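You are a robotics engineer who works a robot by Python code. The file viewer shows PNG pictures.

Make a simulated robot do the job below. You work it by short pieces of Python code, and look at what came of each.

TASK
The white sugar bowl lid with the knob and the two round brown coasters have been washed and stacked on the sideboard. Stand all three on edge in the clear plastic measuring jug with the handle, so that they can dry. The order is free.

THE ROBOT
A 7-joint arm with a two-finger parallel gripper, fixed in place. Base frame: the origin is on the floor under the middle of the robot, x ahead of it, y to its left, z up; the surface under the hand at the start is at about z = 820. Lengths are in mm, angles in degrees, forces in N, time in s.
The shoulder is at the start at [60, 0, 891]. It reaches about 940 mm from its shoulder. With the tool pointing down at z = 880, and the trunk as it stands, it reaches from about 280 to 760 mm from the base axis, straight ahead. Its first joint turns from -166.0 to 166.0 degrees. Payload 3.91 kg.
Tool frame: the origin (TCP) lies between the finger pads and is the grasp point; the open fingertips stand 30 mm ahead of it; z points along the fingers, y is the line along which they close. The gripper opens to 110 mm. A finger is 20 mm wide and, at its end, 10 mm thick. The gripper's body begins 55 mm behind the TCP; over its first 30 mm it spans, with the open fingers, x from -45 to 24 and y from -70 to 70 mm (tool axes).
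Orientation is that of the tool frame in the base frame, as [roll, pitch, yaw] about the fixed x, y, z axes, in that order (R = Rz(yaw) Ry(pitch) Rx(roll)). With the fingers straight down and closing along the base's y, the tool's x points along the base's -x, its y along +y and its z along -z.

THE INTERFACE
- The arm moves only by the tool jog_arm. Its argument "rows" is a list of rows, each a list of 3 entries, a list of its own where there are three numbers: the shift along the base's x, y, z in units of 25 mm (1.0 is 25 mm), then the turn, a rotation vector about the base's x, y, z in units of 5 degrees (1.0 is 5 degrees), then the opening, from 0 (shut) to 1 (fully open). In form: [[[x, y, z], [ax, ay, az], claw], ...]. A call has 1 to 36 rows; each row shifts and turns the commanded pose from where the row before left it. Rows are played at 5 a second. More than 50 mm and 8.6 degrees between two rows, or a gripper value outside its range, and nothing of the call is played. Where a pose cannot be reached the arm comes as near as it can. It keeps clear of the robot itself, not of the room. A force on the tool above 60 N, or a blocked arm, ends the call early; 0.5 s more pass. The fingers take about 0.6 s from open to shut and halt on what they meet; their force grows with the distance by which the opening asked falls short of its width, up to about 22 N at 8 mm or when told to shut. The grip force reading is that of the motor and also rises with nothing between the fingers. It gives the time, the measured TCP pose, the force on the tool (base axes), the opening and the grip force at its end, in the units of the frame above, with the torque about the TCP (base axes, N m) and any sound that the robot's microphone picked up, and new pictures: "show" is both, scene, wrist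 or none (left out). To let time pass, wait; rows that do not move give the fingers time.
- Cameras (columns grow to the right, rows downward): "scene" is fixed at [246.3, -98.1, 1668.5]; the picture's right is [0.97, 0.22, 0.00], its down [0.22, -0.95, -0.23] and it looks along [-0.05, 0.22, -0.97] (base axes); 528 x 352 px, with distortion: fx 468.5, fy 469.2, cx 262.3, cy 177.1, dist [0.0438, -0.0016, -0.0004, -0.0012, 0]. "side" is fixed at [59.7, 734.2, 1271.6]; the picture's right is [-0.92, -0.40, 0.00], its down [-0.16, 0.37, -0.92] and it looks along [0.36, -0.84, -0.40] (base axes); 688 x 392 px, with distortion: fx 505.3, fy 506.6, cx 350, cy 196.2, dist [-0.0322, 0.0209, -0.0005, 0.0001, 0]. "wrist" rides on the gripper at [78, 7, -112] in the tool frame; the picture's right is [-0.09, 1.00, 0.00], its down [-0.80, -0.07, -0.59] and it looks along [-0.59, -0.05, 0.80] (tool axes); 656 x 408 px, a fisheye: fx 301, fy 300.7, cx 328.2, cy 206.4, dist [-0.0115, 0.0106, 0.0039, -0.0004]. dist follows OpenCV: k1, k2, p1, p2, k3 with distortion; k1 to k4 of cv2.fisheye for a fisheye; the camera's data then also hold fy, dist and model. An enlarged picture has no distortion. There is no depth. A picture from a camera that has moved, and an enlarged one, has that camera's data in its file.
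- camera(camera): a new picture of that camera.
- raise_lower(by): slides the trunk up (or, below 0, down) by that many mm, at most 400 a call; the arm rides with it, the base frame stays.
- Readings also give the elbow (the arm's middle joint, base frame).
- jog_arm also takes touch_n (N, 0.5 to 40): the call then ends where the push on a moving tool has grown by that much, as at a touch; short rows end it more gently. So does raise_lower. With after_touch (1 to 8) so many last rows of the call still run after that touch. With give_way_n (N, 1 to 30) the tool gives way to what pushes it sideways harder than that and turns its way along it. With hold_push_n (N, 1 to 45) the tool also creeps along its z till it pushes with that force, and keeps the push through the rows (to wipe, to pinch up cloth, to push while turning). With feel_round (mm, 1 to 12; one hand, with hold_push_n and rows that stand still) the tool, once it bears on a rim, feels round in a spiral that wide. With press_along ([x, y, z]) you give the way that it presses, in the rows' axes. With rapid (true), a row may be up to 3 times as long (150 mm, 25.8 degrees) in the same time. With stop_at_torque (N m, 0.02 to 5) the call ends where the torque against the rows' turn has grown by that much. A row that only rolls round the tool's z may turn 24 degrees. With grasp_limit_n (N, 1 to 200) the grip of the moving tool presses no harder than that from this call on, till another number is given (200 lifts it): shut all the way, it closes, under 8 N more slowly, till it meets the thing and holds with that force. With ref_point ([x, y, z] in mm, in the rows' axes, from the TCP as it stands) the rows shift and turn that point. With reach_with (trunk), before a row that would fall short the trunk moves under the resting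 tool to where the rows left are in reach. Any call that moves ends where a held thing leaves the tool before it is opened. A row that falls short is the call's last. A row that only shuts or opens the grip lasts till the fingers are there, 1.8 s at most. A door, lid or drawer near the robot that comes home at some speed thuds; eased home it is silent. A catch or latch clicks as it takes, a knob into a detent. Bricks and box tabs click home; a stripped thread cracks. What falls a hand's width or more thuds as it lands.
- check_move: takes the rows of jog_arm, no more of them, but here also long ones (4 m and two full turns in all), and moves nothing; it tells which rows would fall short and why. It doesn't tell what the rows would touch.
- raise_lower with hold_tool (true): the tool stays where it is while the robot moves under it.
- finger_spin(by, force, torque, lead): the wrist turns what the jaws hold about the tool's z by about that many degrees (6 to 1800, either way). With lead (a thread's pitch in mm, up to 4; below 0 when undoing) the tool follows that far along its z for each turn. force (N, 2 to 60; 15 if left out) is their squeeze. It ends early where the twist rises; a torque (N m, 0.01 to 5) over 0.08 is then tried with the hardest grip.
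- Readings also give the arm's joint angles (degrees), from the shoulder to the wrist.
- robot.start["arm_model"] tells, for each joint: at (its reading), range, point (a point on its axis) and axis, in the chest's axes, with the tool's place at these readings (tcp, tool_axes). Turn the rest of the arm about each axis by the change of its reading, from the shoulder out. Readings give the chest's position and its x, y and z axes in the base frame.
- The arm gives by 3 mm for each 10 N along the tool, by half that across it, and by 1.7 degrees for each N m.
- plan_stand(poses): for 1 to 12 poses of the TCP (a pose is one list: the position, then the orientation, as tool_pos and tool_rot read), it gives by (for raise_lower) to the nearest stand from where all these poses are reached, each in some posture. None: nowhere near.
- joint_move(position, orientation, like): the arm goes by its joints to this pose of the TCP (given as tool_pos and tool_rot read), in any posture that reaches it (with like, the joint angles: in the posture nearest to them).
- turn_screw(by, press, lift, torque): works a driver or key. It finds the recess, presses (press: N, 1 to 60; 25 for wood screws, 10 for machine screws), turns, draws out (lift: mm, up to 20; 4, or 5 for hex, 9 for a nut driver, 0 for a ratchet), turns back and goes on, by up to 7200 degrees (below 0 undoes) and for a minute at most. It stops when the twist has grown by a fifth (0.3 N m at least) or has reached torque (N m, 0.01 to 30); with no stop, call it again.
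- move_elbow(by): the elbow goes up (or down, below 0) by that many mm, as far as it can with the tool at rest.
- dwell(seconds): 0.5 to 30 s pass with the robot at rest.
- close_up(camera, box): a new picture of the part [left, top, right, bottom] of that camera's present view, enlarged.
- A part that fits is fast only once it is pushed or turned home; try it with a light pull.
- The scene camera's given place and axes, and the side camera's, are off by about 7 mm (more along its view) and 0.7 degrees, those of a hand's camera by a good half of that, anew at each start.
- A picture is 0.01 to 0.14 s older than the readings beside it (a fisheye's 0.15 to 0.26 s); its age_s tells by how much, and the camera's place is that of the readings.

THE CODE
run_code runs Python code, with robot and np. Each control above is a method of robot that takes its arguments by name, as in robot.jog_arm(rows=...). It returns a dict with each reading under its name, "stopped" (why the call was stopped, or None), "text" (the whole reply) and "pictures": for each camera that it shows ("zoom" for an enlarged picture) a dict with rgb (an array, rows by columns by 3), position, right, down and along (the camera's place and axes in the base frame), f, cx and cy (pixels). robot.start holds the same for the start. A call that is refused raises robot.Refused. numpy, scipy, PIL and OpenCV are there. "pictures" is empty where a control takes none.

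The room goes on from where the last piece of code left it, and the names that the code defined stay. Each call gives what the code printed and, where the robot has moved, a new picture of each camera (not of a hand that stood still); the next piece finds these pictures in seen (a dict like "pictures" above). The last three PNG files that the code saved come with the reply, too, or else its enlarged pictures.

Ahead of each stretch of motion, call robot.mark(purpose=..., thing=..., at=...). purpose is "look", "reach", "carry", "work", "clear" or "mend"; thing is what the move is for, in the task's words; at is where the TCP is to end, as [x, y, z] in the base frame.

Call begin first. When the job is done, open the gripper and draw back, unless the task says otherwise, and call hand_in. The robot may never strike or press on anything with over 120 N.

Request:
begin()

```text
The code runs in /workdir/runs/start0.
time_s: 0.0
tool_pos: [464.4, 234.6, 1090.4]
tool_rot: [-180.0, -0.1, -179.9]
wrist_force: [-0.3, -0.3, 0.0]
moment: [0.02, 0.0, -0.02]
grip_width: 110.0
finger_force: 0.0
joint angles: [-25.8, 12.3, 5.3, 77.2, -1.1, 90.5, 31.0]
elbow: [166.7, 56.1, 1254.4]
trunk travel left (down, up): [-336.0, 274.0]
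chest position: [-0.2, -0.1, 891.7]
chest axes: [[1.0, 0.0, 0.0], [0.0, 1.0, -0.0001], [0.0, 0.0001, 1.0]]
at 0 s; pictures: scene, wrist, side
```

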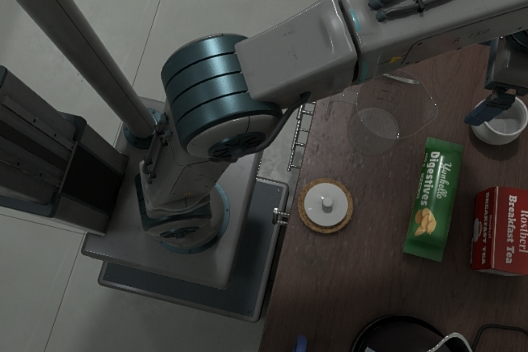

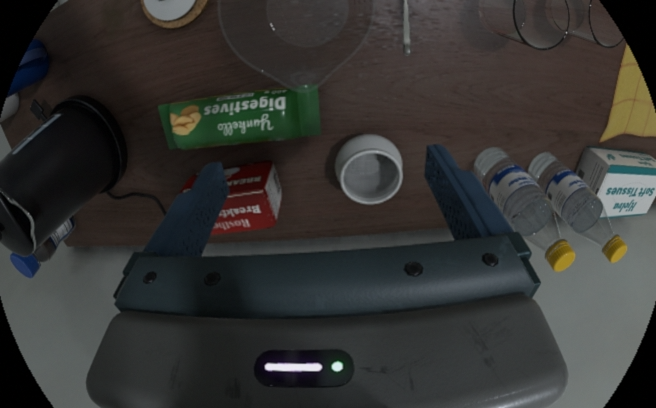

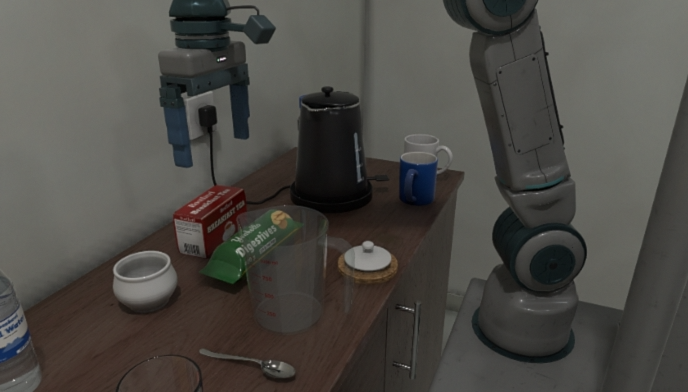

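```python
from PIL import Image
import cv2, json
print(robot.start.keys())
print(robot.start['arm_model'])
for k,p in robot.start['pictures'].items():
    print(k,{a:b for a,b in p.items() if a!='rgb'})
Z={}
def zoom(cam,box,name):
    r=robot.close_up(camera=cam,box=box)
    p=r['pictures']['zoom']; Z[name]=p
    Image.fromarray(p['rgb']).save(name+'.png')
    print(name,p['rgb'].shape,{a:b for a,b in p.items() if a!='rgb'})
    return p
zoom('side',[320,225,416,297],'s_stack')
zoom('scene',[285,170,373,244],'c_stack')
zoom('side',[225,190,385,350],'s_jug')
```

```text
dict_keys(['stopped', 'text', 'time_s', 'tool_pos', 'tool_rot', 'wrist_force', 'moment', 'grip_width', 'finger_force', 'joint angles', 'elbow', 'trunk travel left (down, up)', 'chest position', 'chest axes', 'pictures', 'arm_model'])
{'at': [-25.8, 12.34, 5.33, 77.2, -1.14, 90.52, 31.0], 'range': [[-164.0, 164.0], [-84.0, 118.0], [-147.0, 147.0], [2.0, 147.0], [-164.0, 164.0], [-115.0, 115.0], [-172.0, 172.0]], 'point': [[60.0, -0.1, -159.9], [60.0, -0.1, 0.1], [81.9, 10.5, 111.4], [164.6, 54.3, 363.3], [260.7, 111.2, 402.1], [464.7, 233.8, 404.2], [464.7, 233.8, 334.2]], 'axis': [[0.0, 0.0001, -1.0], [-0.4352, 0.9003, 0.0001], [0.1923, 0.0929, 0.9769], [-0.5151, 0.8569, 0.02], [0.8571, 0.5151, 0.009], [-0.5151, 0.8571, 0.0001], [0.0, 0.0001, -1.0]], 'slides': [False, False, False, False, False, False, False], 'tcp': [464.7, 233.8, 199.2], 'tool_axes': [[-1.0, 0.0, 0.0], [0.0, 1.0, 0.0001], [0.0, 0.0001, -1.0]]}
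scene {'position': array([ 246.3,  -98.1, 1668.5]), 'right': array([0.9744, 0.2247, 0.    ]), 'down': array([ 0.2188, -0.949 , -0.2268]), 'along': array([-0.051 ,  0.221 , -0.9739]), 'f': 468.5, 'cx': 262.3, 'cy': 177.1, 'fy': 469.2, 'dist': array([ 0.0438, -0.0016, -0.0004, -0.0012,  0.    ]), 'model': 'radial', 'age_s': 0.031}
wrist {'position': array([ 387.4,  240.6, 1201.3]), 'right': array([ 8.810e-02,  9.961e-01, -5.000e-04]), 'down': array([ 0.8008, -0.0706,  0.5949]), 'along': array([ 0.5925, -0.0529, -0.8039]), 'f': 301.0, 'cx': 328.2, 'cy': 206.4, 'fy': 300.7, 'dist': array([-0.0115,  0.0106,  0.0039, -0.0004]), 'model': 'fisheye', 'age_s': 0.238}
side {'position': array([  59.7,  734.2, 1271.6]), 'right': array([-0.9184, -0.3958,  0.    ]), 'down': array([-0.1593,  0.3696, -0.9154]), 'along': array([ 0.3623, -0.8407, -0.4024]), 'f': 505.3, 'cx': 350.0, 'cy': 196.2, 'fy': 506.6, 'dist': array([-0.0322,  0.0209, -0.0005,  0.0001,  0.    ]), 'model': 'radial', 'age_s': 0.043}
s_stack (389, 688, 3) {'position': array([  59.7,  734.2, 1271.6]), 'right': array([-0.9184, -0.3958,  0.    ]), 'down': array([-0.1593,  0.3696, -0.9154]), 'along': array([ 0.3623, -0.8407, -0.4024]), 'f': 2728.3, 'cx': 246.5, 'cy': -155.4, 'age_s': 0.043}
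c_stack (354, 528, 3) {'position': array([ 246.3,  -98.1, 1668.5]), 'right': array([0.9744, 0.2247, 0.    ]), 'down': array([ 0.2188, -0.949 , -0.2268]), 'along': array([-0.051 ,  0.221 , -0.9739]), 'f': 2247.1, 'cx': -55.6, 'cy': 33.9, 'age_s': 0.031}
s_jug (389, 688, 3) {'position': array([  59.7,  734.2, 1271.6]), 'right': array([-0.9184, -0.3958,  0.    ]), 'down': array([-0.1593,  0.3696, -0.9154]), 'along': array([ 0.3623, -0.8407, -0.4024]), 'f': 1224.4, 'cx': 453.6, 'cy': 14.8, 'age_s': 0.043}
at 0 s; pictures: s_stack.png, c_stack.png, s_jug.png
```

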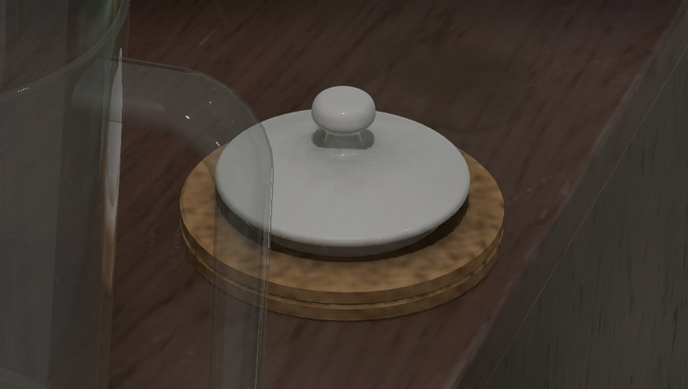

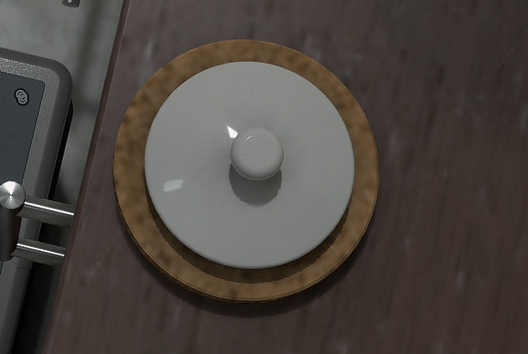

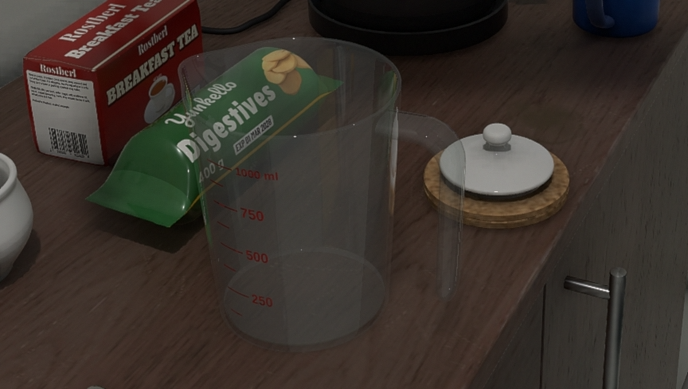

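```python
zoom('scene',[325,55,465,150],'c_jug')
zoom('wrist',[120,0,420,180],'w_jug')
zoom('scene',[230,70,528,352],'c_all')
```

```text
c_jug (354, 528, 3) {'position': array([ 246.3,  -98.1, 1668.5]), 'right': array([0.9744, 0.2247, 0.    ]), 'down': array([ 0.2188, -0.949 , -0.2268]), 'along': array([-0.051 ,  0.221 , -0.9739]), 'f': 1753.3, 'cx': -229.9, 'cy': 454.5, 'age_s': 0.031}
w_jug (656, 656, 3) {'position': array([ 387.4,  240.6, 1201.3]), 'right': array([ 8.810e-02,  9.961e-01, -5.000e-04]), 'down': array([ 0.8008, -0.0706,  0.5949]), 'along': array([ 0.5925, -0.0529, -0.8039]), 'f': 461.0, 'cx': 480.4, 'cy': 586.8, 'age_s': 0.238}
c_all (354, 528, 3) {'position': array([ 246.3,  -98.1, 1668.5]), 'right': array([0.9744, 0.2247, 0.    ]), 'down': array([ 0.2188, -0.949 , -0.2268]), 'along': array([-0.051 ,  0.221 , -0.9739]), 'f': 592.0, 'cx': 193.8, 'cy': 134.6, 'age_s': 0.031}
at 0 s; pictures: c_jug.png, w_jug.png, c_all.png
```

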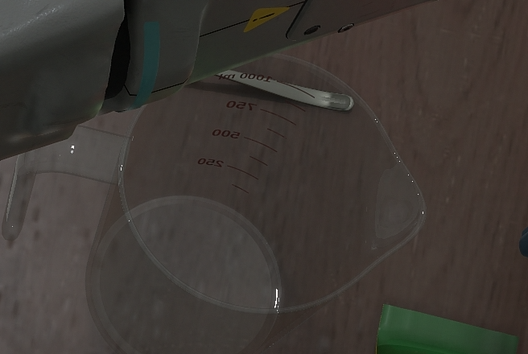

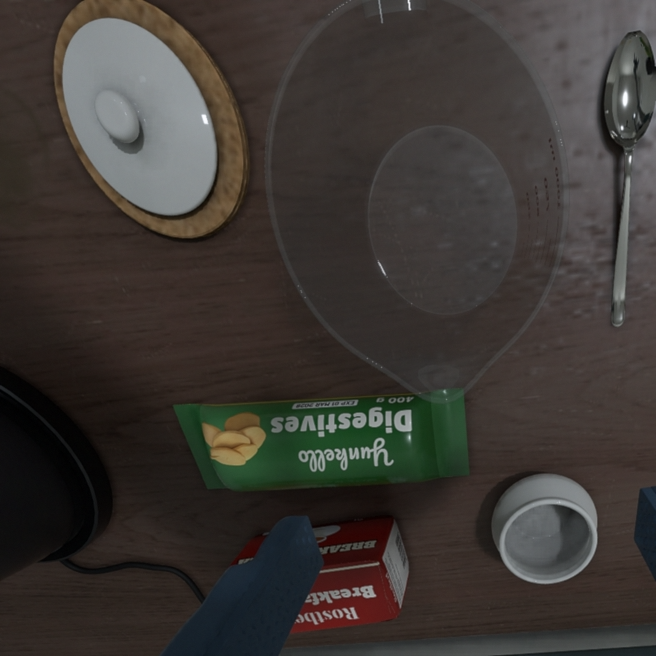

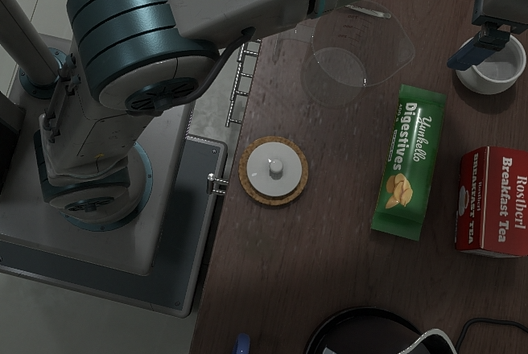

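```python
def ray(p,u,v):
    if 'dist' in p:
        K=np.array([[p['f'],0,p['cx']],[0,p['fy'],p['cy']],[0,0,1]])
        pt=np.array([[[u,v]]],float)
        if p['model']=='fisheye': x,y=cv2.fisheye.undistortPoints(pt,K,np.array(p['dist']))[0,0]
        else: x,y=cv2.undistortPoints(pt,K,np.array(p['dist']))[0,0]
    else:
        x=(u-p['cx'])/p['f']; y=(v-p['cy'])/p['f']
    d=x*np.array(p['right'])+y*np.array(p['down'])+np.array(p['along'])
    return np.array(p['position']),d/np.linalg.norm(d)
def onz(p,u,v,z):
    o,d=ray(p,u,v); return o+d*(z-o[2])/d[2]
def proj(p,X):
    X=np.atleast_2d(np.array(X,float))-np.array(p['position'])
    c=np.stack([X@p['right'],X@p['down'],X@p['along']],1)
    if 'dist' in p:
        K=np.array([[p['f'],0,p['cx']],[0,p['fy'],p['cy']],[0,0,1]])
        if p['model']=='fisheye': return cv2.fisheye.projectPoints(c[None],np.zeros(3),np.zeros(3),K,np.array(p['dist']))[0][0]
        return cv2.projectPoints(c,np.zeros(3),np.zeros(3),K,np.array(p['dist']))[0][:,0]
    return np.stack([c[:,0]/c[:,2]*p['f']+p['cx'],c[:,1]/c[:,2]*p['f']+p['cy']],1)
def tri(*obs):
    A=np.zeros((3,3));b=np.zeros(3);rs=[]
    for p,u,v in obs:
        o,d=ray(p,u,v);M=np.eye(3)-np.outer(d,d);A+=M;b+=M@o;rs.append((o,M))
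    X=np.linalg.solve(A,b)
    return X,[round(float(np.linalg.norm(M@(X-o))),1) for o,M in rs]
np.set_printoptions(precision=1,suppress=True)
print(tri((Z['s_stack'],343,109),(Z['c_stack'],257,153),(Z['w_jug'],117,116)))
print(tri((Z['s_stack'],343,109),(Z['c_stack'],257,153)))
print(tri((Z['c_stack'],257,153),(Z['w_jug'],117,116)))
print(tri((Z['s_stack'],343,109),(Z['w_jug'],117,116)))
for uv in [(113,170),(379,170),(246,39),(246,300)]: print(onz(Z['c_stack'],*uv,831))
for uv in [(145,165),(354,165),(250,61),(250,269)]: print(onz(Z['c_stack'],*uv,840))
print('edge')
for uv in [(128,0),(50,350)]: print(onz(Z['c_stack'],*uv,820))
print('jug spout',tri((Z['s_jug'],179,66),(Z['c_jug'],425,211),(Z['w_jug'],445,403)))
for uv in [(370,220),(517,220),(441,126),(447,314)]: print(onz(Z['w_jug'],*uv,823))
for uv in [(267,170),(568,190),(400,-5),(445,403)]: print(onz(Z['w_jug'],*uv,965))
zoom('side',[345,232,393,280],'s_knob')
zoom('side',[355,258,405,288],'s_edge')
zoom('side',[140,0,300,180],'s_hand')
```

```text
(array([319.9,  63.5, 871.2]), [3.3, 4.4, 2.3])
(array([320.7,  64.4, 869.8]), [3.6, 3.6])
(array([321.6,  64.5, 878.2]), [1.9, 1.9])
(array([318.1,  59.8, 867.6]), [0.5, 0.5])
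[276.3  54.9 831. ]
[374.1  77.4 831. ]
[315.3 115.9 831. ]
[334.7  18.  831. ]
[287.2  57.8 840. ]
[363.3  75.3 840. ]
[317.7 105.6 840. ]
[333.   28.4 840. ]
edge
[268.4 123.7 820. ]
[267.9 -15.4 820. ]
jug spout (array([450.9, 221.9, 967.9]), [2.7, 6.4, 5.4])
[367.9 170.9 823. ]
[376.2 265.  823. ]
[329.1 222.4 823. ]
[424.1 213.3 823. ]
[357.1 161.3 965. ]
[373. 276. 965.]
[319.4 220.1 965. ]
[447.9 217.6 965. ]
s_knob (389, 688, 3) {'position': array([  59.7,  734.2, 1271.6]), 'right': array([-0.9, -0.4,  0. ]), 'down': array([-0.2,  0.4, -0.9]), 'along': array([ 0.4, -0.8, -0.4]), 'f': 4092.4, 'cx': 189.9, 'cy': -289.6, 'age_s': 0.043}
s_edge (389, 688, 3) {'position': array([  59.7,  734.2, 1271.6]), 'right': array([-0.9, -0.4,  0. ]), 'down': array([-0.2,  0.4, -0.9]), 'along': array([ 0.4, -0.8, -0.4]), 'f': 6547.9, 'cx': -45.3, 'cy': -799.7, 'age_s': 0.043}
s_hand (389, 688, 3) {'position': array([  59.7,  734.2, 1271.6]), 'right': array([-0.9, -0.4,  0. ]), 'down': array([-0.2,  0.4, -0.9]), 'along': array([ 0.4, -0.8, -0.4]), 'f': 1084.9, 'cx': 624.9, 'cy': 423.2, 'age_s': 0.043}
at 0 s; pictures: s_knob.png, s_edge.png, s_hand.png
```

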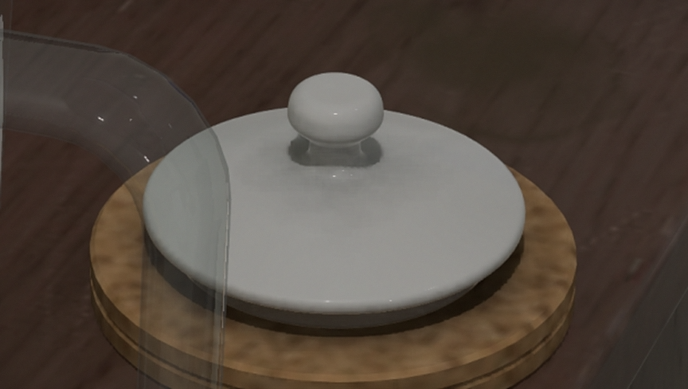

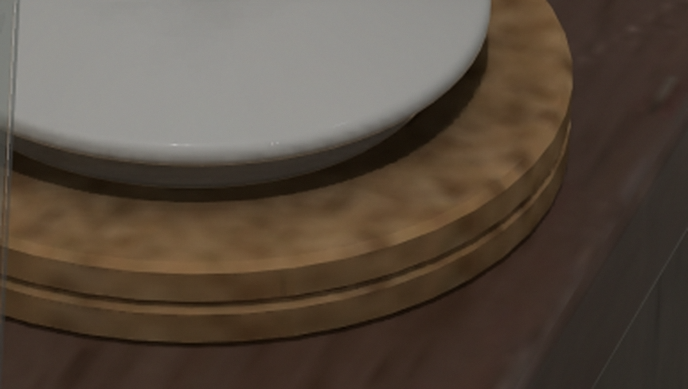

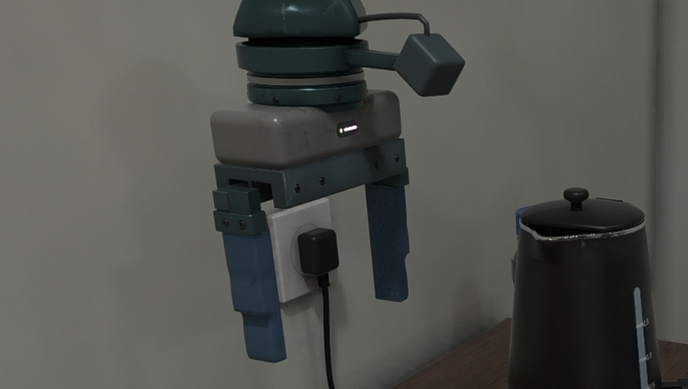

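```python
def zoom(cam,box,name,gain=None,save=True):
    r=robot.close_up(camera=cam,box=box)
    p=r['pictures']['zoom']; p['cam']=cam; Z[name]=p
    p['tool']=(np.array(cur['tool_pos']),np.array(cur['tool_rot']))
    if save: show(name,gain)
    return p
def show(name,gain=None,scale=1):
    im=Z[name]['rgb'].astype(float)
    if gain:
        lo,hi=np.percentile(im,[1,gain]); im=np.clip((im-lo)/(hi-lo),0,1)*255
    im=im.astype(np.uint8)
    if scale!=1: im=cv2.resize(im,None,fx=scale,fy=scale,interpolation=cv2.INTER_CUBIC)
    Image.fromarray(im).save(name+'.png')
cur=robot.start
for n,p in Z.items():
    p['cam']={'s':'side','c':'scene','w':'wrist'}[n[0]]; p['tool']=(np.array(cur['tool_pos']),np.array(cur['tool_rot']))
zoom('side',[228,200,338,256],'s_rim',97)
zoom('side',[245,280,335,338],'s_base',99)
zoom('scene',[335,65,450,160],'c_jug2',93)
```

```text
at 0 s; pictures: s_rim.png, s_base.png, c_jug2.png
```

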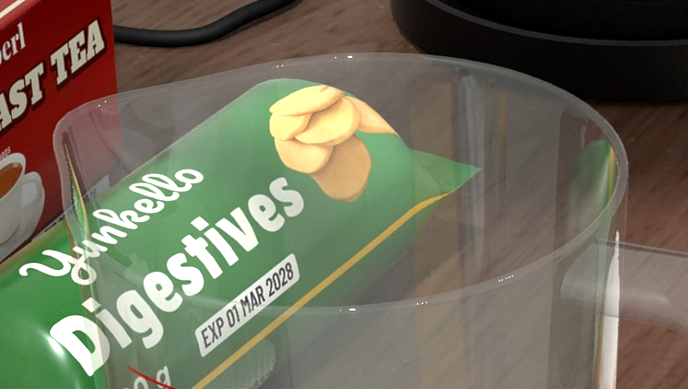

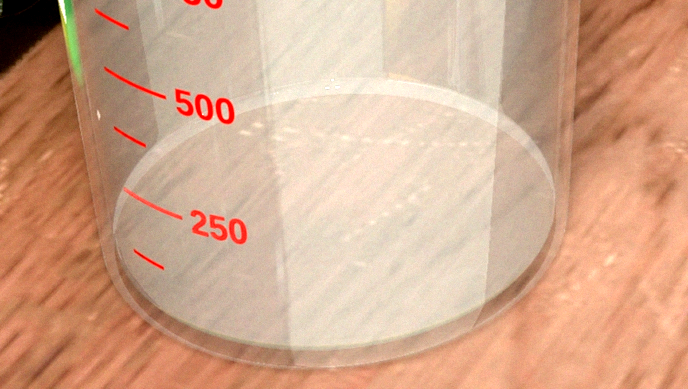

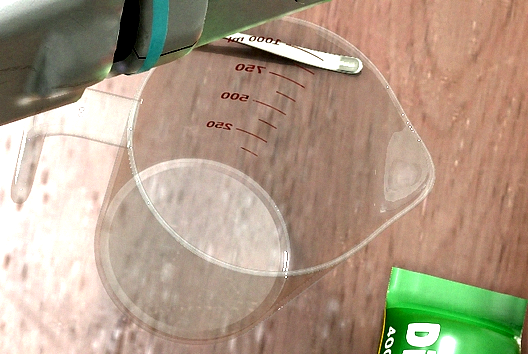

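```python
zoom('side',[300,160,520,392],'s_front',97)
zoom('scene',[230,90,350,250],'c_front',97)
zoom('wrist',[200,0,400,110],'w_jug2',97)
```

```text
at 0 s; pictures: s_front.png, c_front.png, w_jug2.png
```

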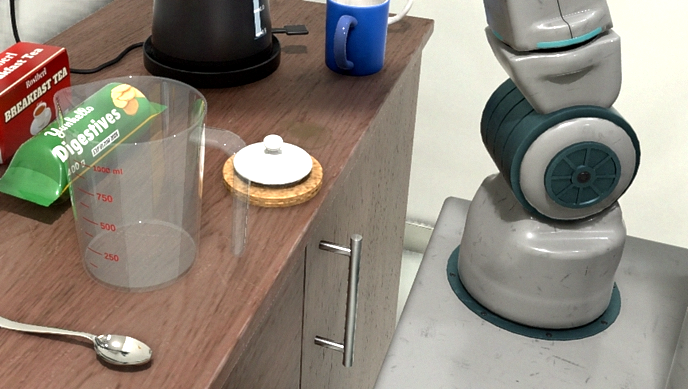

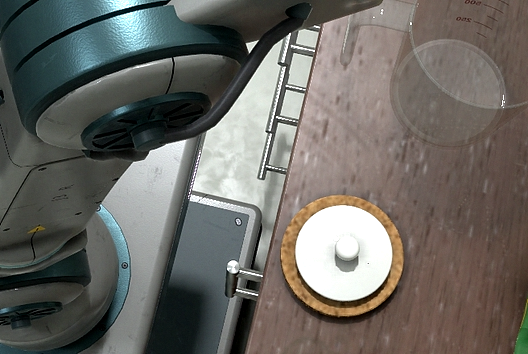

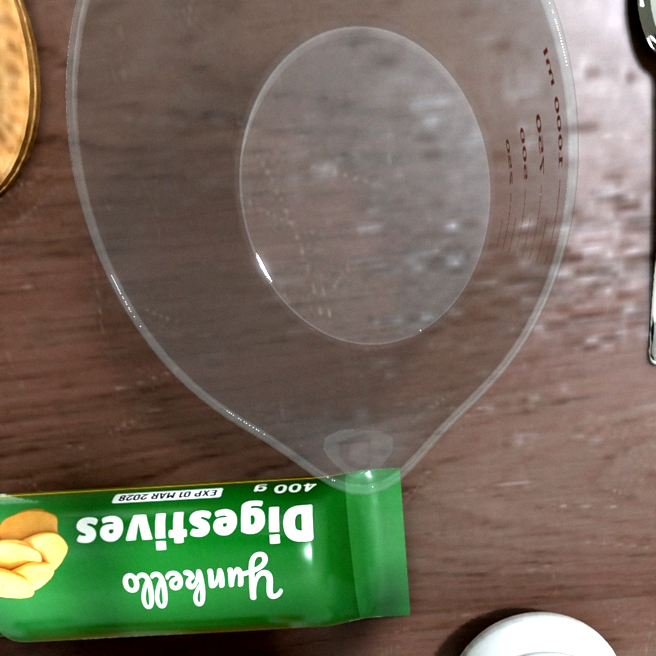

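```python
from scipy.spatial.transform import Rotation as Rot
from scipy.optimize import least_squares
def RM(rpy): return Rot.from_euler('xyz',rpy,degrees=True).as_matrix()
def corr(p,C):
    c=C[p['cam']]; q=dict(p)
    dR=Rot.from_rotvec(np.radians(c[3:])).as_matrix(); dt=np.array(c[:3])
    if p['cam']=='wrist':
        T=RM(p['tool'][1]); dR=T@dR@T.T; dt=T@dt
    q['position']=np.array(p['position'])+dt
    for k in('right','down','along'): q[k]=dR@np.array(p[k])
    return q
circ={
 'rim':([375,218,965,57],{'s_rim':[(378,57),(490,68),(570,99),(612,137),(623,170),(610,215),(560,256),(500,281),(420,303),(352,309)],
    'c_jug2':[(131,143),(140,190),(167,232),(215,264),(287,273),(150,78),(290,19)],
    'w_jug2':[(72,90),(77,10),(83,190),(113,278),(571,130),(560,40),(558,250)],'w_jug':[(332,13)]}),
 'floor':([375,218,823,47],{'s_base':[(114,232),(555,205),(345,76),(330,344)],'c_jug2':[(108,250),(280,245),(195,166),(193,331)],'w_jug2':[(241,170),(490,200),(358,27),(372,344)]}),
 'base':([375,218,820,50],{'s_base':[(320,369),(200,345),(480,335)],'c_jug2':[(96,250),(195,158),(190,343)]}),
 'ctop':([322,65,832,50],{'s_stack':[(180,203),(504,205),(345,292)],'s_edge':[(190,274),(572,72),(400,246)],'c_stack':[(113,170),(377,170),(246,39),(246,297)],'w_jug':[(54,50),(245,165),(190,236)]}),
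 'lrim':([322,65,843,39],{'s_stack':[(216,176),(470,180)],'s_knob':[(143,208),(525,212),(335,312)],'c_stack':[(145,165),(354,165),(250,61),(250,269)],'w_jug':[(63,68),(217,160),(104,18),(173,216)]}),
}
pts={'knob':[('s_knob',335.5,108),('c_stack',257,153),('w_jug',117,116)],
     'dig1':[('s_jug',173,226),('c_jug2',391,267),('w_jug2',400,467)],
     'dig2':[('s_jug',87,198),('c_jug2',521,292),('w_jug2',410,614)],
     'dig3':[('s_rim',482,169),('c_all',371,228),('w_jug',174,404)],
     }
def fit(circ,pts,extra=None,verbose=True):
    cams=['scene','side','wrist']
    x0=[np.zeros(18)]+[np.array(v[0],float) for v in circ.values()]+[tri(*[(Z[n],u,v) for n,u,v in o])[0] for o in pts.values()]
    x0=np.concatenate(x0)
    def unpack(x):
        C={c:x[6*i:6*i+6] for i,c in enumerate(cams)}
        cc={k:x[18+4*i:22+4*i] for i,k in enumerate(circ)}; o=18+4*len(circ)
        pp={k:x[o+3*i:o+3*i+3] for i,k in enumerate(pts)}
        return C,cc,pp
    def res(x):
        C,cc,pp=unpack(x); r=[]
        for c in cams:
            s=0.55 if c=='wrist' else 1
            r+=list(C[c][:3]/(5*s))+list(C[c][3:]/(0.45*s))
        Q={n:corr(p,C) for n,p in Z.items()}
        for k,(_,ob) in circ.items():
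            cx,cy,cz,R=cc[k]
            for n,l in ob.items():
                for u,v in l:
                    X=onz(Q[n],u,v,cz); r.append((np.hypot(X[0]-cx,X[1]-cy)-R)/0.6)
        for k,ob in pts.items():
            for n,u,v in ob:
                o,d=ray(Q[n],u,v); e=pp[k]-o; e=e-d*(e@d); r+=list(e/0.5)
        if extra: r+=list(extra(Q,cc,pp))
        return np.array(r)
    s=least_squares(res,x0,loss='soft_l1')
    C,cc,pp=unpack(s.x)
    if verbose:
        with np.printoptions(precision=2):
            print('cost',s.cost); print(C)
        for k,v in {**cc,**pp}.items(): print(k,v)
    return C,cc,pp
C,cc,pp=fit(circ,pts)
C,cc,pp=fit(circ,pts,lambda Q,cc,pp:[(cc['base'][2]-820)/2])
```

```text
cost 46.85286983634329
{'scene': array([-1.45, -0.2 , -0.15, -0.47,  0.37,  0.44]), 'side': array([ 2.51, -3.26,  6.65,  0.53,  0.38, -0.11]), 'wrist': array([0.25, 0.94, 1.28, 0.06, 0.01, 0.03])}
rim [376.1 217.8 966.8  57.7]
floor [376.4 218.3 828.4  46.6]
base [375.6 218.1 823.7  48.8]
ctop [316.4  60.3 833.7  49.5]
lrim [316.9  59.5 842.4  38.9]
knob [316.9  59.7 865.7]
dig1 [466.7 221.1 851.8]
dig2 [529.9 220.9 855.9]
dig3 [460.3   8.8 850.4]
cost 47.06564439200936
{'scene': array([-1.8 , -0.59,  0.17, -0.55,  0.36,  0.42]), 'side': array([ 1.65, -1.79,  5.48,  0.53,  0.4 , -0.1 ]), 'wrist': array([-0.04,  0.71,  2.89,  0.07,  0.  ,  0.03])}
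rim [376.4 217.4 964.2  57.9]
floor [376.7 217.9 825.3  46.8]
base [375.9 217.6 820.4  48.9]
ctop [316.5  59.3 830.7  49.7]
lrim [317.   58.5 839.4  39.1]
knob [316.9  58.7 862.8]
dig1 [467.4 220.6 848.7]
dig2 [530.9 220.4 852.7]
dig3 [461.    7.6 847.3]
at 0 s; pictures: none, as the robot has not moved
```

```python
zoom('side',[150,80,270,172],'s_fing',99.5)
zoom('wrist',[400,125,550,275],'w_fingR',99.5)
zoom('scene',[450,50,528,135],'c_fing',99.5)
Q={n:corr(p,C) for n,p in Z.items()}
print('edge scene',[onz(Q['c_stack'],*uv,820) for uv in [(128,0),(50,350)]])
print('edge side',[onz(Q['s_stack'],*uv,820) for uv in [(688,3),(440,385)]],[onz(Q['s_front'],*uv,820) for uv in [(433,20),(205,388)]])
print('door handle top',tri((Q['s_front'],357,237),(Q['c_front'],233,267)))
def onx(p,u,v,x):
    o,d=ray(p,u,v); return o+d*(x-o[0])/d[0]
xh=tri((Q['s_front'],357,237),(Q['c_front'],233,267))[0][0]
for uv in [(260,180),(269,133),(280,68)]: print(onx(Q['c_front'],*uv,xh))
print('jug handle',tri((Q['s_jug'],446,296),(Q['c_jug2'],19,200)))
```

```text
edge scene [array([259.7, 114.5, 820. ]), array([260.2, -24.1, 820. ])]
edge side [array([ 257.5, -131.7,  820. ]), array([261.8, 123. , 820. ])] [array([ 258.1, -439. ,  820. ]), array([261.1, 331.7, 820. ])]
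door handle top (array([231.5,  38.7, 761.3]), [0.1, 0.1])
[231.5 301.4  16. ]
[231.5 289.9 333.8]
[231.5 240.3 728. ]
jug handle (array([285.9, 214. , 846.3]), [1.0, 1.0])
at 0 s; pictures: s_fing.png, w_fingR.png, c_fing.png
```

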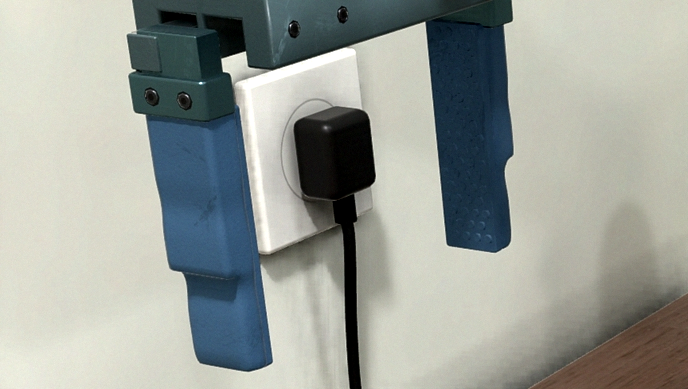

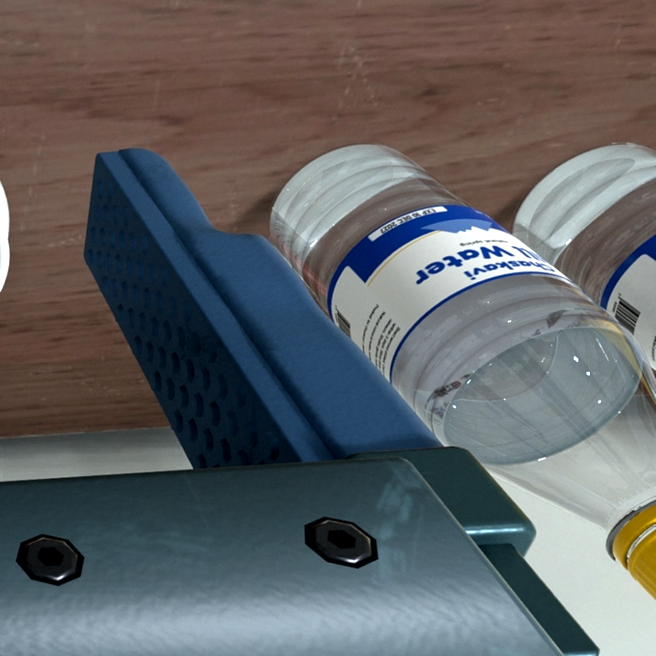

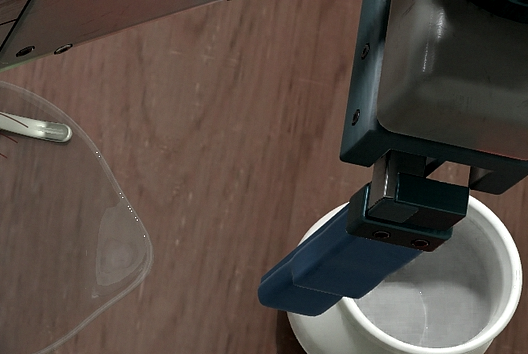

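```python
def toolpt(p,t): 
    return p['tool'][0]+np.atleast_2d(np.array(t,float))@RM(p['tool'][1]).T
def overlay(name,polys,C=None,gain=99.5,scale=2,out=None):
    p=Z[name] if C is None else corr(Z[name],C)
    im=p['rgb'].astype(float); lo,hi=np.percentile(im,[0.5,gain]); im=(np.clip((im-lo)/(hi-lo),0,1)**0.8*255).astype(np.uint8)
    im=cv2.resize(im,None,fx=scale,fy=scale,interpolation=cv2.INTER_CUBIC)
    for P in polys:
        uv=(proj(p,P)+0.5)*scale-0.5
        cv2.polylines(im,[np.round(uv*16).astype(np.int32)],False,(255,0,0),1,cv2.LINE_AA,4)
    Image.fromarray(im).save((out or name+'_o')+'.png')
def fingerpolys(p,w):
    L=[]
    for s in(1,-1):
        y=s*w/2
        L.append(toolpt(p,[[10,y,-55],[10,y,30],[-10,y,30],[-10,y,-55]]))
        L.append(toolpt(p,[[10,y,30],[10,y+s*10,30],[-10,y+s*10,30],[-10,y,30]]))
    L.append(toolpt(p,[[24,70,-55],[24,-70,-55],[-45,-70,-55],[-45,70,-55],[24,70,-55]]))
    return L
for n in['s_fing','w_fingR','c_fing']: overlay(n,fingerpolys(Z[n],110),C,scale=1.5)
```

```text
at 0 s; pictures: s_fing_o.png, w_fingR_o.png, c_fing_o.png
```

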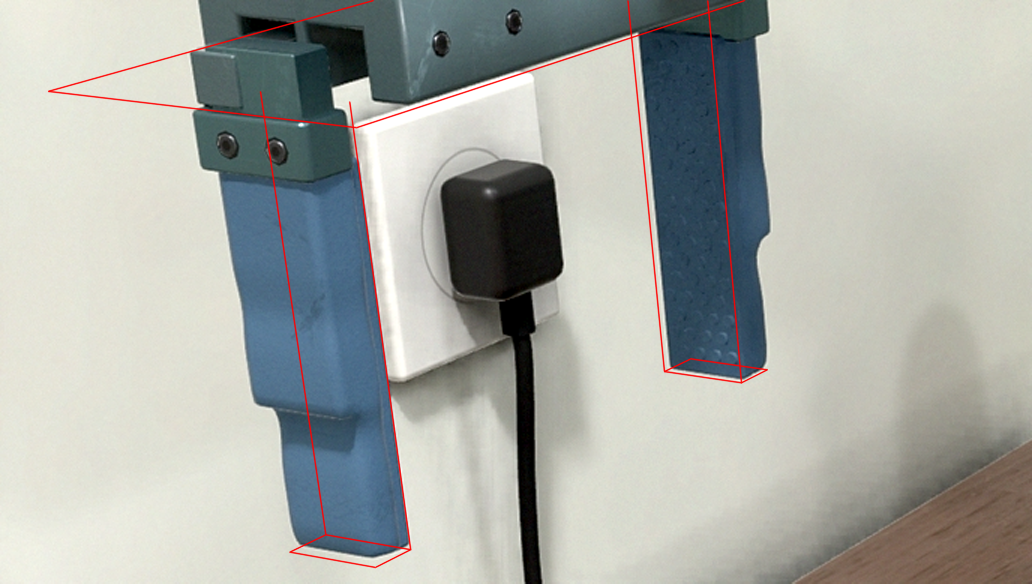

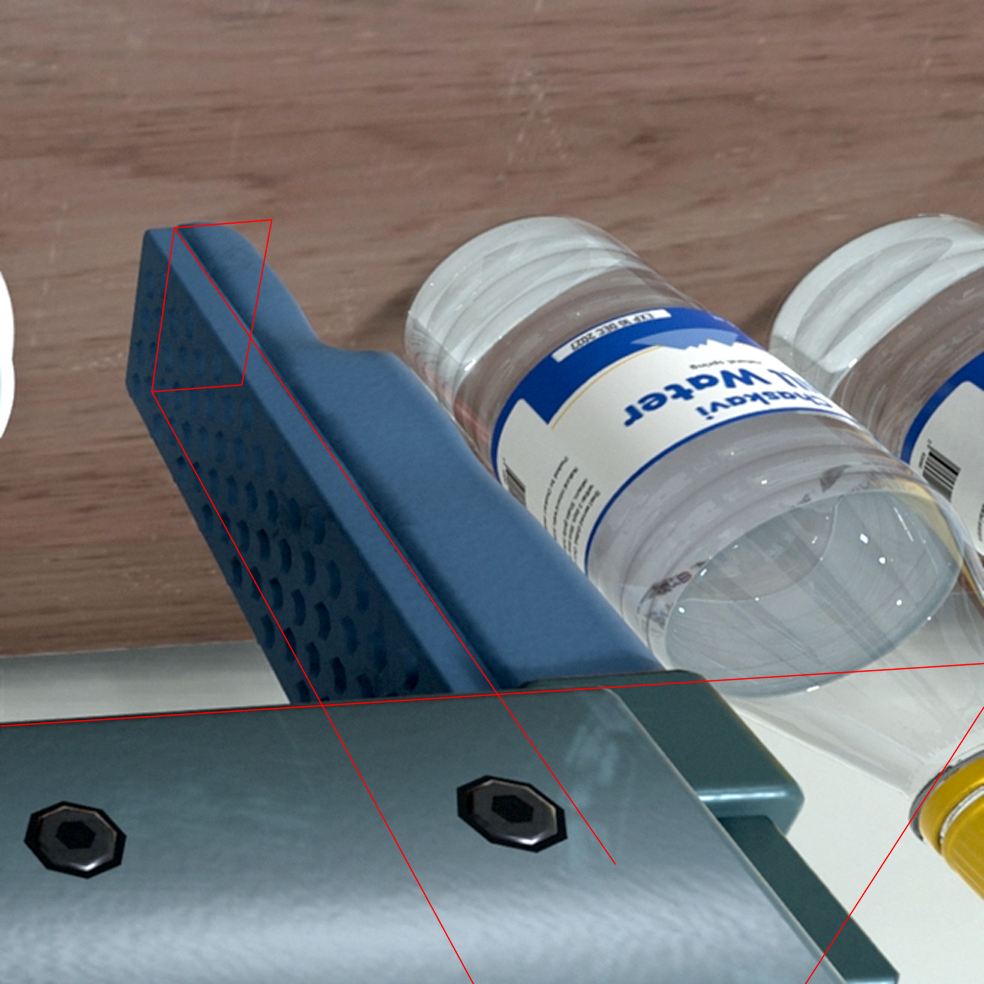

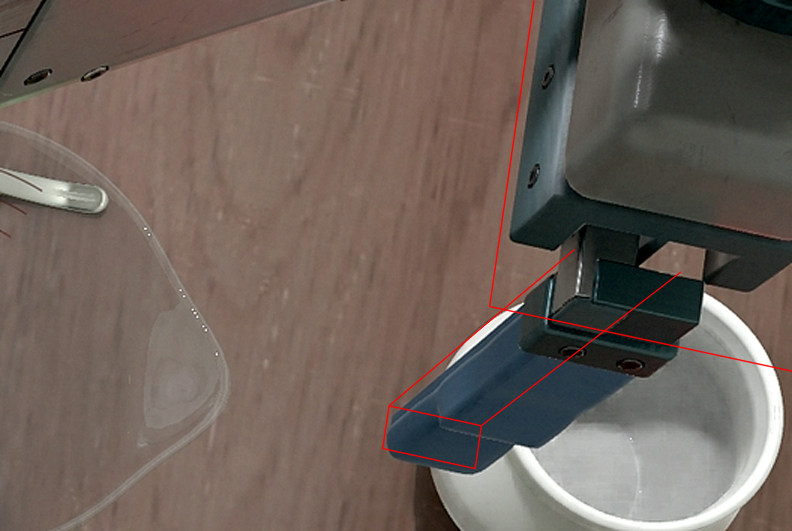

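```python
zoom('wrist',[120,140,270,290],'w_fingL',99.5)
overlay('w_fingL',fingerpolys(Z['w_fingL'],110),C,scale=1,gain=90)
def Rdown(yaw): return Rot.from_euler('z',yaw,degrees=True).as_matrix()@np.diag([-1.,1,-1])
def Rpinch(a):
    a=np.radians(a); z=np.array([np.cos(a),np.sin(a),0]); y=np.array([0,0,-1.]); return np.stack([np.cross(y,z),y,z],1)
def rpy(R): return list(Rot.from_matrix(R).as_euler('xyz',degrees=True))
def longrows(start,wps):
    p,R=start; rows=[]
    for q,S,g in wps:
        rows.append([list((np.array(q,float)-p)/25),list(np.degrees(Rot.from_matrix(S@R.T).as_rotvec())/5),g/110]); p,R=np.array(q,float),S
    return rows
st=(np.array(cur['tool_pos']),RM(cur['tool_rot']))
for yc in(60,90,120):
  for a in(-35,-45,-55):
    Rp=Rpinch(a); tip=np.array([250,yc+8,835.]); T=tip-30*Rp[:,2]; pre=T-40*Rp[:,2]
    r=robot.check_move(rows=longrows(st,[([380,50,1000],Rdown(0),56),([380,50,852],Rdown(0),56),([325,yc,852],Rdown(0),56),([325,yc,930],Rdown(0),56),(pre+[0,0,80],Rp,56),(pre,Rp,56),(T,Rp,56)]))
    print(yc,a,r['text'])
    print('   ',robot.plan_stand(poses=[list(pre)+rpy(Rp),list(T)+rpy(Rp)])['text'])
```

```text
60 -35 would fall short: row 5, 6, 7 (row 5: joint 4 at its end (1 is at the shoulder); short by 67.0 mm and 49.0 degrees; the last pose is in reach with the trunk moved by -300.0 mm; with reach_with the robot looks for a place from which the rows are in reach)
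    by: -300.0
60 -45 would fall short: row 5, 6, 7 (row 5: joint 4 at its end (1 is at the shoulder); short by 37.0 mm and 27.0 degrees; the last pose is in reach with the trunk moved by -250.0 mm; with reach_with the robot looks for a place from which the rows are in reach)
    by: None
60 -55 would fall short: row 7 (row 7: joint 4 at its end (1 is at the shoulder); short by 18.0 mm and 0.0 degrees; the last pose is in reach with the trunk moved by -150.0 mm; with reach_with the robot looks for a place from which the rows are in reach)
    by: -200.0
90 -35 would fall short: row 5, 6, 7 (row 5: joint 4 at its end (1 is at the shoulder); short by 36.0 mm and 26.0 degrees; the last pose is in reach with the trunk moved by -250.0 mm; with reach_with the robot looks for a place from which the rows are in reach)
    by: -300.0
90 -45 would fall short: row 7 (row 7: joint 4 at its end (1 is at the shoulder); short by 20.0 mm and 0.0 degrees; the last pose is in reach with the trunk moved by -200.0 mm; with reach_with the robot looks for a place from which the rows are in reach)
    by: -200.0
90 -55 every row is in reach
    by: 0.0
120 -35 would fall short: row 7 (row 7: joint 4 at its end (1 is at the shoulder); short by 24.0 mm and 0.0 degrees; the last pose is in reach with the trunk moved by -200.0 mm; with reach_with the robot looks for a place from which the rows are in reach)
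    by: -200.0
120 -45 every row is in reach
    by: 0.0
120 -55 every row is in reach
    by: 0.0
at 0 s; pictures: scene, wrist, side, w_fingL.png, w_fingL_o.png
```

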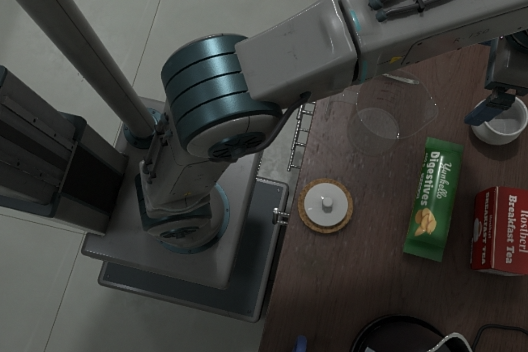

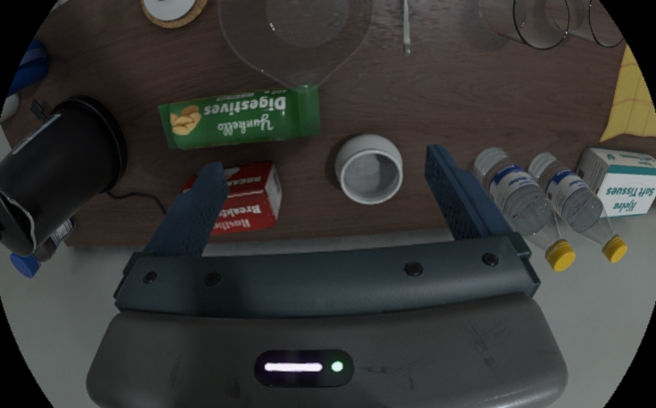

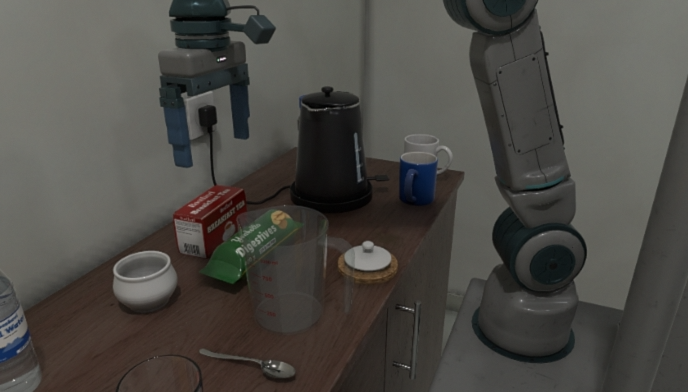

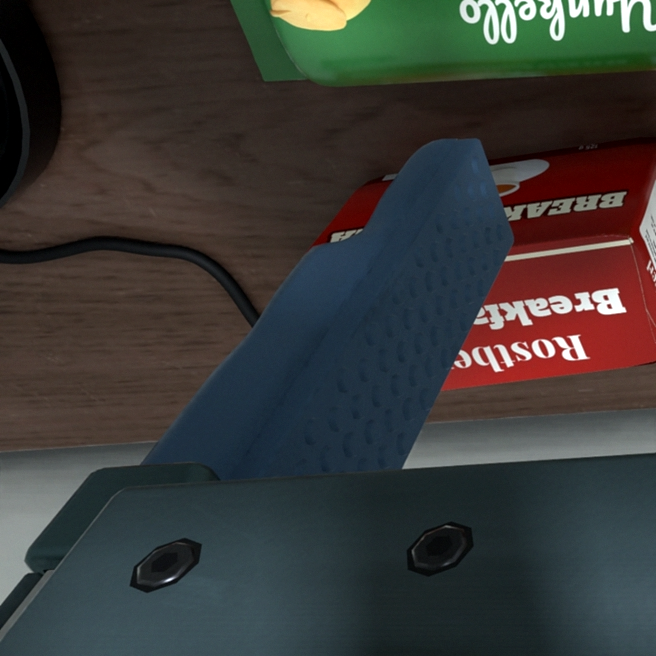

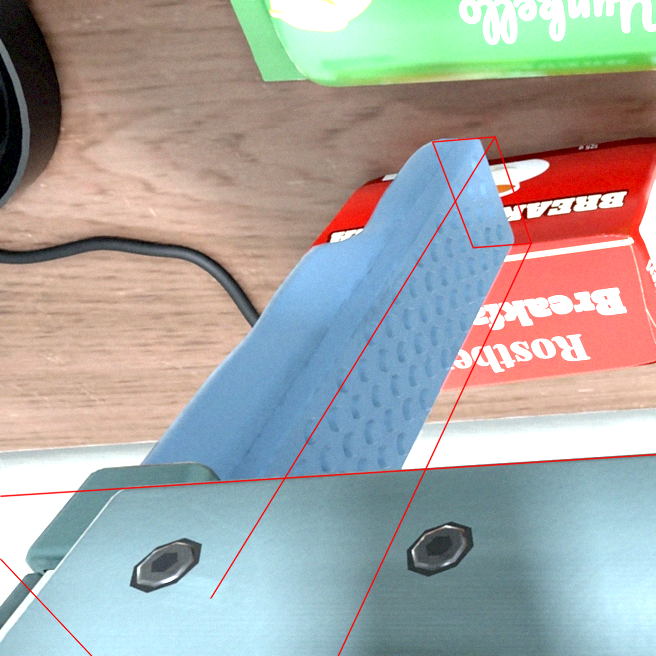

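```python
ctrl=[('w_fingR',(10,55,30),(95,153),.3),('w_fingR',(-10,55,30),(83,259),.3),('w_fingL',(10,-55,30),(481,138),.3),('w_fingL',(-10,-55,30),(515,242),.3),
      ('s_fing',(10,55,30),(273,364),.6),('s_fing',(10,-55,30),(495,253),.6),('s_fing',(-10,-55,30),(447,246),.6),('c_fing',(10,-55,30),(260,280),1.5)]
def ex(Q,cc,pp):
    r=[(cc['base'][2]-820)/4]
    for n,t,uv,s in ctrl:
        o,d=ray(Q[n],*uv); e=toolpt(Q[n],t)[0]-o; e=e-d*(e@d); r+=list(e/s)
    return r
C,cc,pp=fit(circ,pts,ex)
Q={n:corr(p,C) for n,p in Z.items()}
for k,ob in pts.items(): print(k,tri(*[(Q[n],u,v) for n,u,v in ob]))
for k,(_,ob) in circ.items():
    cx,cy,cz,R=cc[k]
    print(k,{n:np.array([np.linalg.norm(onz(Q[n],u,v,cz)[:2]-[cx,cy])-R for u,v in l]) for n,l in ob.items()})
print('edge scene',[onz(Q['c_stack'],*uv,820) for uv in [(128,0),(50,350)]])
print('edge side',[onz(Q['s_stack'],*uv,820) for uv in [(688,3),(440,385)]],[onz(Q['s_front'],*uv,820) for uv in [(433,20),(205,388)]])
for yc,a in((110,-45),(115,-45),(120,-45),(110,-48),(115,-48),(105,-50)):
    Rp=Rpinch(a); Rd=Rdown(90+a); tip=np.array([250.4,yc+10,835.]); T=tip-30*Rp[:,2]; pre=T-35*Rp[:,2]
    r=robot.check_move(rows=longrows(st,[([316,59,1000],Rd,110),([316,59,851],Rd,110),([273,yc,851],Rd,100),([273,yc,910],Rd,110),(pre+[0,0,30],Rp,80),(pre,Rp,56),(T,Rp,56),(T+[0,0,60],Rp,28),([280,120,1090],Rd,28),([376,218,1090],Rd,28),([376,218,925],Rd,28)]))
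    print(yc,a,r['text'])
```

```text
cost 50.780914999620535
{'scene': array([-2.26,  1.02, -1.32, -0.42,  0.31,  0.5 ]), 'side': array([ 0.62, -1.25,  4.2 ,  0.51,  0.28, -0.03]), 'wrist': array([ 0.2 ,  3.2 ,  1.83, -0.03,  0.05, -0.01])}
rim [375.9 220.3 965.   58. ]
floor [376.1 221.1 826.9  46.7]
base [375.2 220.5 822.   48.8]
ctop [316.2  62.5 831.9  49.5]
lrim [316.7  61.7 840.6  39. ]
knob [316.7  61.9 863.8]
dig1 [466.6 223.6 850.2]
dig2 [529.8 223.4 854.3]
dig3 [460.4  11.1 848.7]
knob (array([316.7,  61.9, 863.8]), [0.1, 0.3, 0.2])
dig1 (array([466.6, 223.8, 850.2]), [0.9, 0.6, 0.8])
dig2 (array([529.7, 223.3, 854.5]), [0.5, 1.1, 1.3])
dig3 (array([460.5,  11.2, 848.6]), [0.6, 0.7, 1.0])
rim {'s_rim': array([ 0.2,  0.2, -0.5, -0.5, -0.3,  0.7,  0.5, -0.3,  0.2, -0.5]), 'c_jug2': array([-0.5,  0.3,  1. ,  0.7, -0.6, -1.2,  1.1]), 'w_jug2': array([-0.2,  0.5, -0.3, -0.1, -0.2,  0.3, -0.2]), 'w_jug': array([0.1])}
floor {'s_base': array([0.9, 0.5, 0.2, 0.2]), 'c_jug2': array([-3.2, -3.9, -4.3, -2.2]), 'w_jug2': array([0.4, 0.2, 0.3, 0.4])}
base {'s_base': array([-0.1, -0.5,  1.3]), 'c_jug2': array([-1.2,  0.3,  0.2])}
ctop {'s_stack': array([ 0.4, -0.2, -0.1]), 's_edge': array([-0.2, -0.4,  0.3]), 'c_stack': array([ 0.5, -0.3, -0.6, -0.3]), 'w_jug': array([0.5, 0.7, 0. ])}
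lrim {'s_stack': array([-0.3, -0.2]), 's_knob': array([-0. , -0.2,  0.2]), 'c_stack': array([-0.1, -0.2,  0.3,  0. ]), 'w_jug': array([ 0.5, -0.1, -0.1,  0.4])}
edge scene [array([259.5, 117.9, 820. ]), array([260.2, -20.6, 820. ])]
edge side [array([ 258.3, -130.1,  820. ]), array([262.3, 124.4, 820. ])] [array([ 259.4, -437.4,  820. ]), array([261.3, 332.9, 820. ])]
110 -45 every row is in reach
115 -45 every row is in reach
120 -45 every row is in reach
110 -48 every row is in reach
115 -48 every row is in reach
105 -50 every row is in reach
at 0 s; pictures: scene, wrist, side
```

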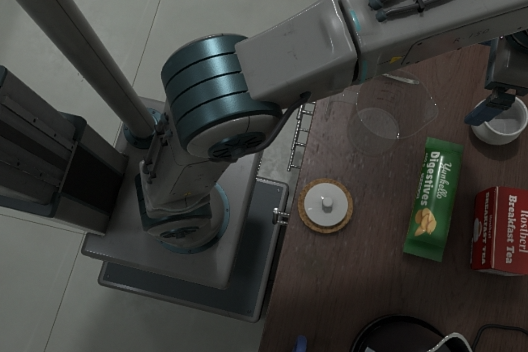

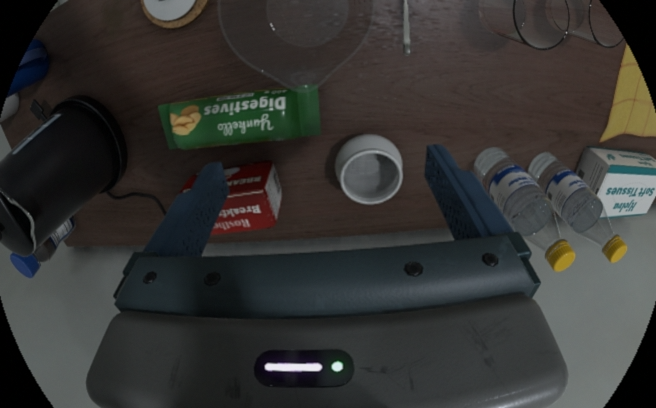

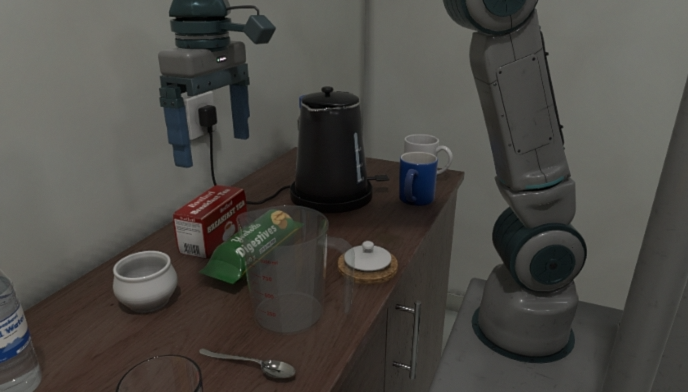

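```python
from scipy.spatial.transform import Slerp
from math import comb
def pose(): return np.array(cur['tool_pos'],float),RM(cur['tool_rot'])
def bez(P,s):
    P=np.array(P,float); n=len(P)-1
    return sum(comb(n,i)*s**i*(1-s)**(n-i)*P[i] for i in range(n+1))
def ease(t): t=np.clip(t,0,1); return t*t*(3-2*t)
def slerp(A,B,s): return Rot.from_rotvec(Rot.from_matrix(B@A.T).as_rotvec()*s).as_matrix()@A
def mkrows(wps,start=None):
    rows=longrows(start or pose(),wps)
    rows=[[[float(a) for a in r[0]],[float(a) for a in r[1]],float(min(1,r[2]))] for r in rows]
    print('rows',len(rows),'max step',round(max(np.linalg.norm(r[0]) for r in rows)*25,1),round(max(np.linalg.norm(r[1]) for r in rows)*5,1))
    return rows
def play(rows,**k):
    global cur
    cur=robot.jog_arm(rows=rows,**k); print(cur['text']); return cur
p0,R0=pose(); Rd=Rdown(45); goal=np.array([316.4,62.2,892])
N=14
wps=[(bez([p0,[370,110,1075],[316.4,62.2,1020],goal],ease(i/N)),slerp(R0,Rd,ease(i/(N-2))),110) for i in range(1,N+1)]
for q,S,g in wps:
    f=[q+S@np.array([x,y,30]) for x in(-10,10) for y in(-65,65)]
    print(q,round(min(np.hypot(max(0,np.hypot(a[0]-376,a[1]-220)-60),max(0,a[2]-966)) for a in f)))
rows=mkrows(wps); chk=robot.check_move(rows=rows); print(chk['text'])
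if 'every row' in chk['text']:
    robot.mark(purpose='reach',thing='the two coasters with the sugar bowl lid on them',at=[316.4,62.2,851.5])
    play(rows)
    zoom('wrist',[170,60,470,290],'w2_stack',99.5)
    zoom('side',[300,190,440,295],'s2_stack',99.5)
```

```text
[ 460.3  229.2 1089.7] 100
[ 449.1  214.6 1087.5] 94
[ 432.7  193.6 1083.2] 87
[ 413.2  169.3 1076.3] 80
[ 392.6  144.5 1066. ] 70
[ 372.7  121.4 1051.8] 56
[ 355.   101.7 1033.4] 39
[ 340.5   86.2 1011.2] 40
[329.8  75.1 986.2] 57
[322.6  68.1 959.8] 72
[318.6  64.2 934.3] 80
[316.9  62.6 912.6] 83
[316.4  62.2 897.6] 84
[316.4  62.2 892. ] 84
rows 14 max step 33.9 5.6
every row is in reach
time_s: 3.3
tool_pos: [315.6, 62.8, 893.0]
tool_rot: [-179.9, 0.1, -135.3]
wrist_force: [-0.2, 0.0, -0.2]
moment: [-0.03, 0.02, -0.02]
grip_width: 110.0
finger_force: 0.0
joint angles: [-19.9, -12.4, -5.2, 137.9, -1.5, 54.3, -29.0]
elbow: [20.8, -18.6, 1272.5]
joints allow a turn about the tool's z of: [210.0, -150.0]
trunk travel left (down, up): [-336.0, 274.0]
chest position: [-0.2, -0.1, 891.7]
chest axes: [[1.0, 0.0, 0.0], [0.0, 1.0, -0.0001], [0.0, 0.0001, 1.0]]
at 3 s; pictures: scene, wrist, side, w2_stack.png, s2_stack.png
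```

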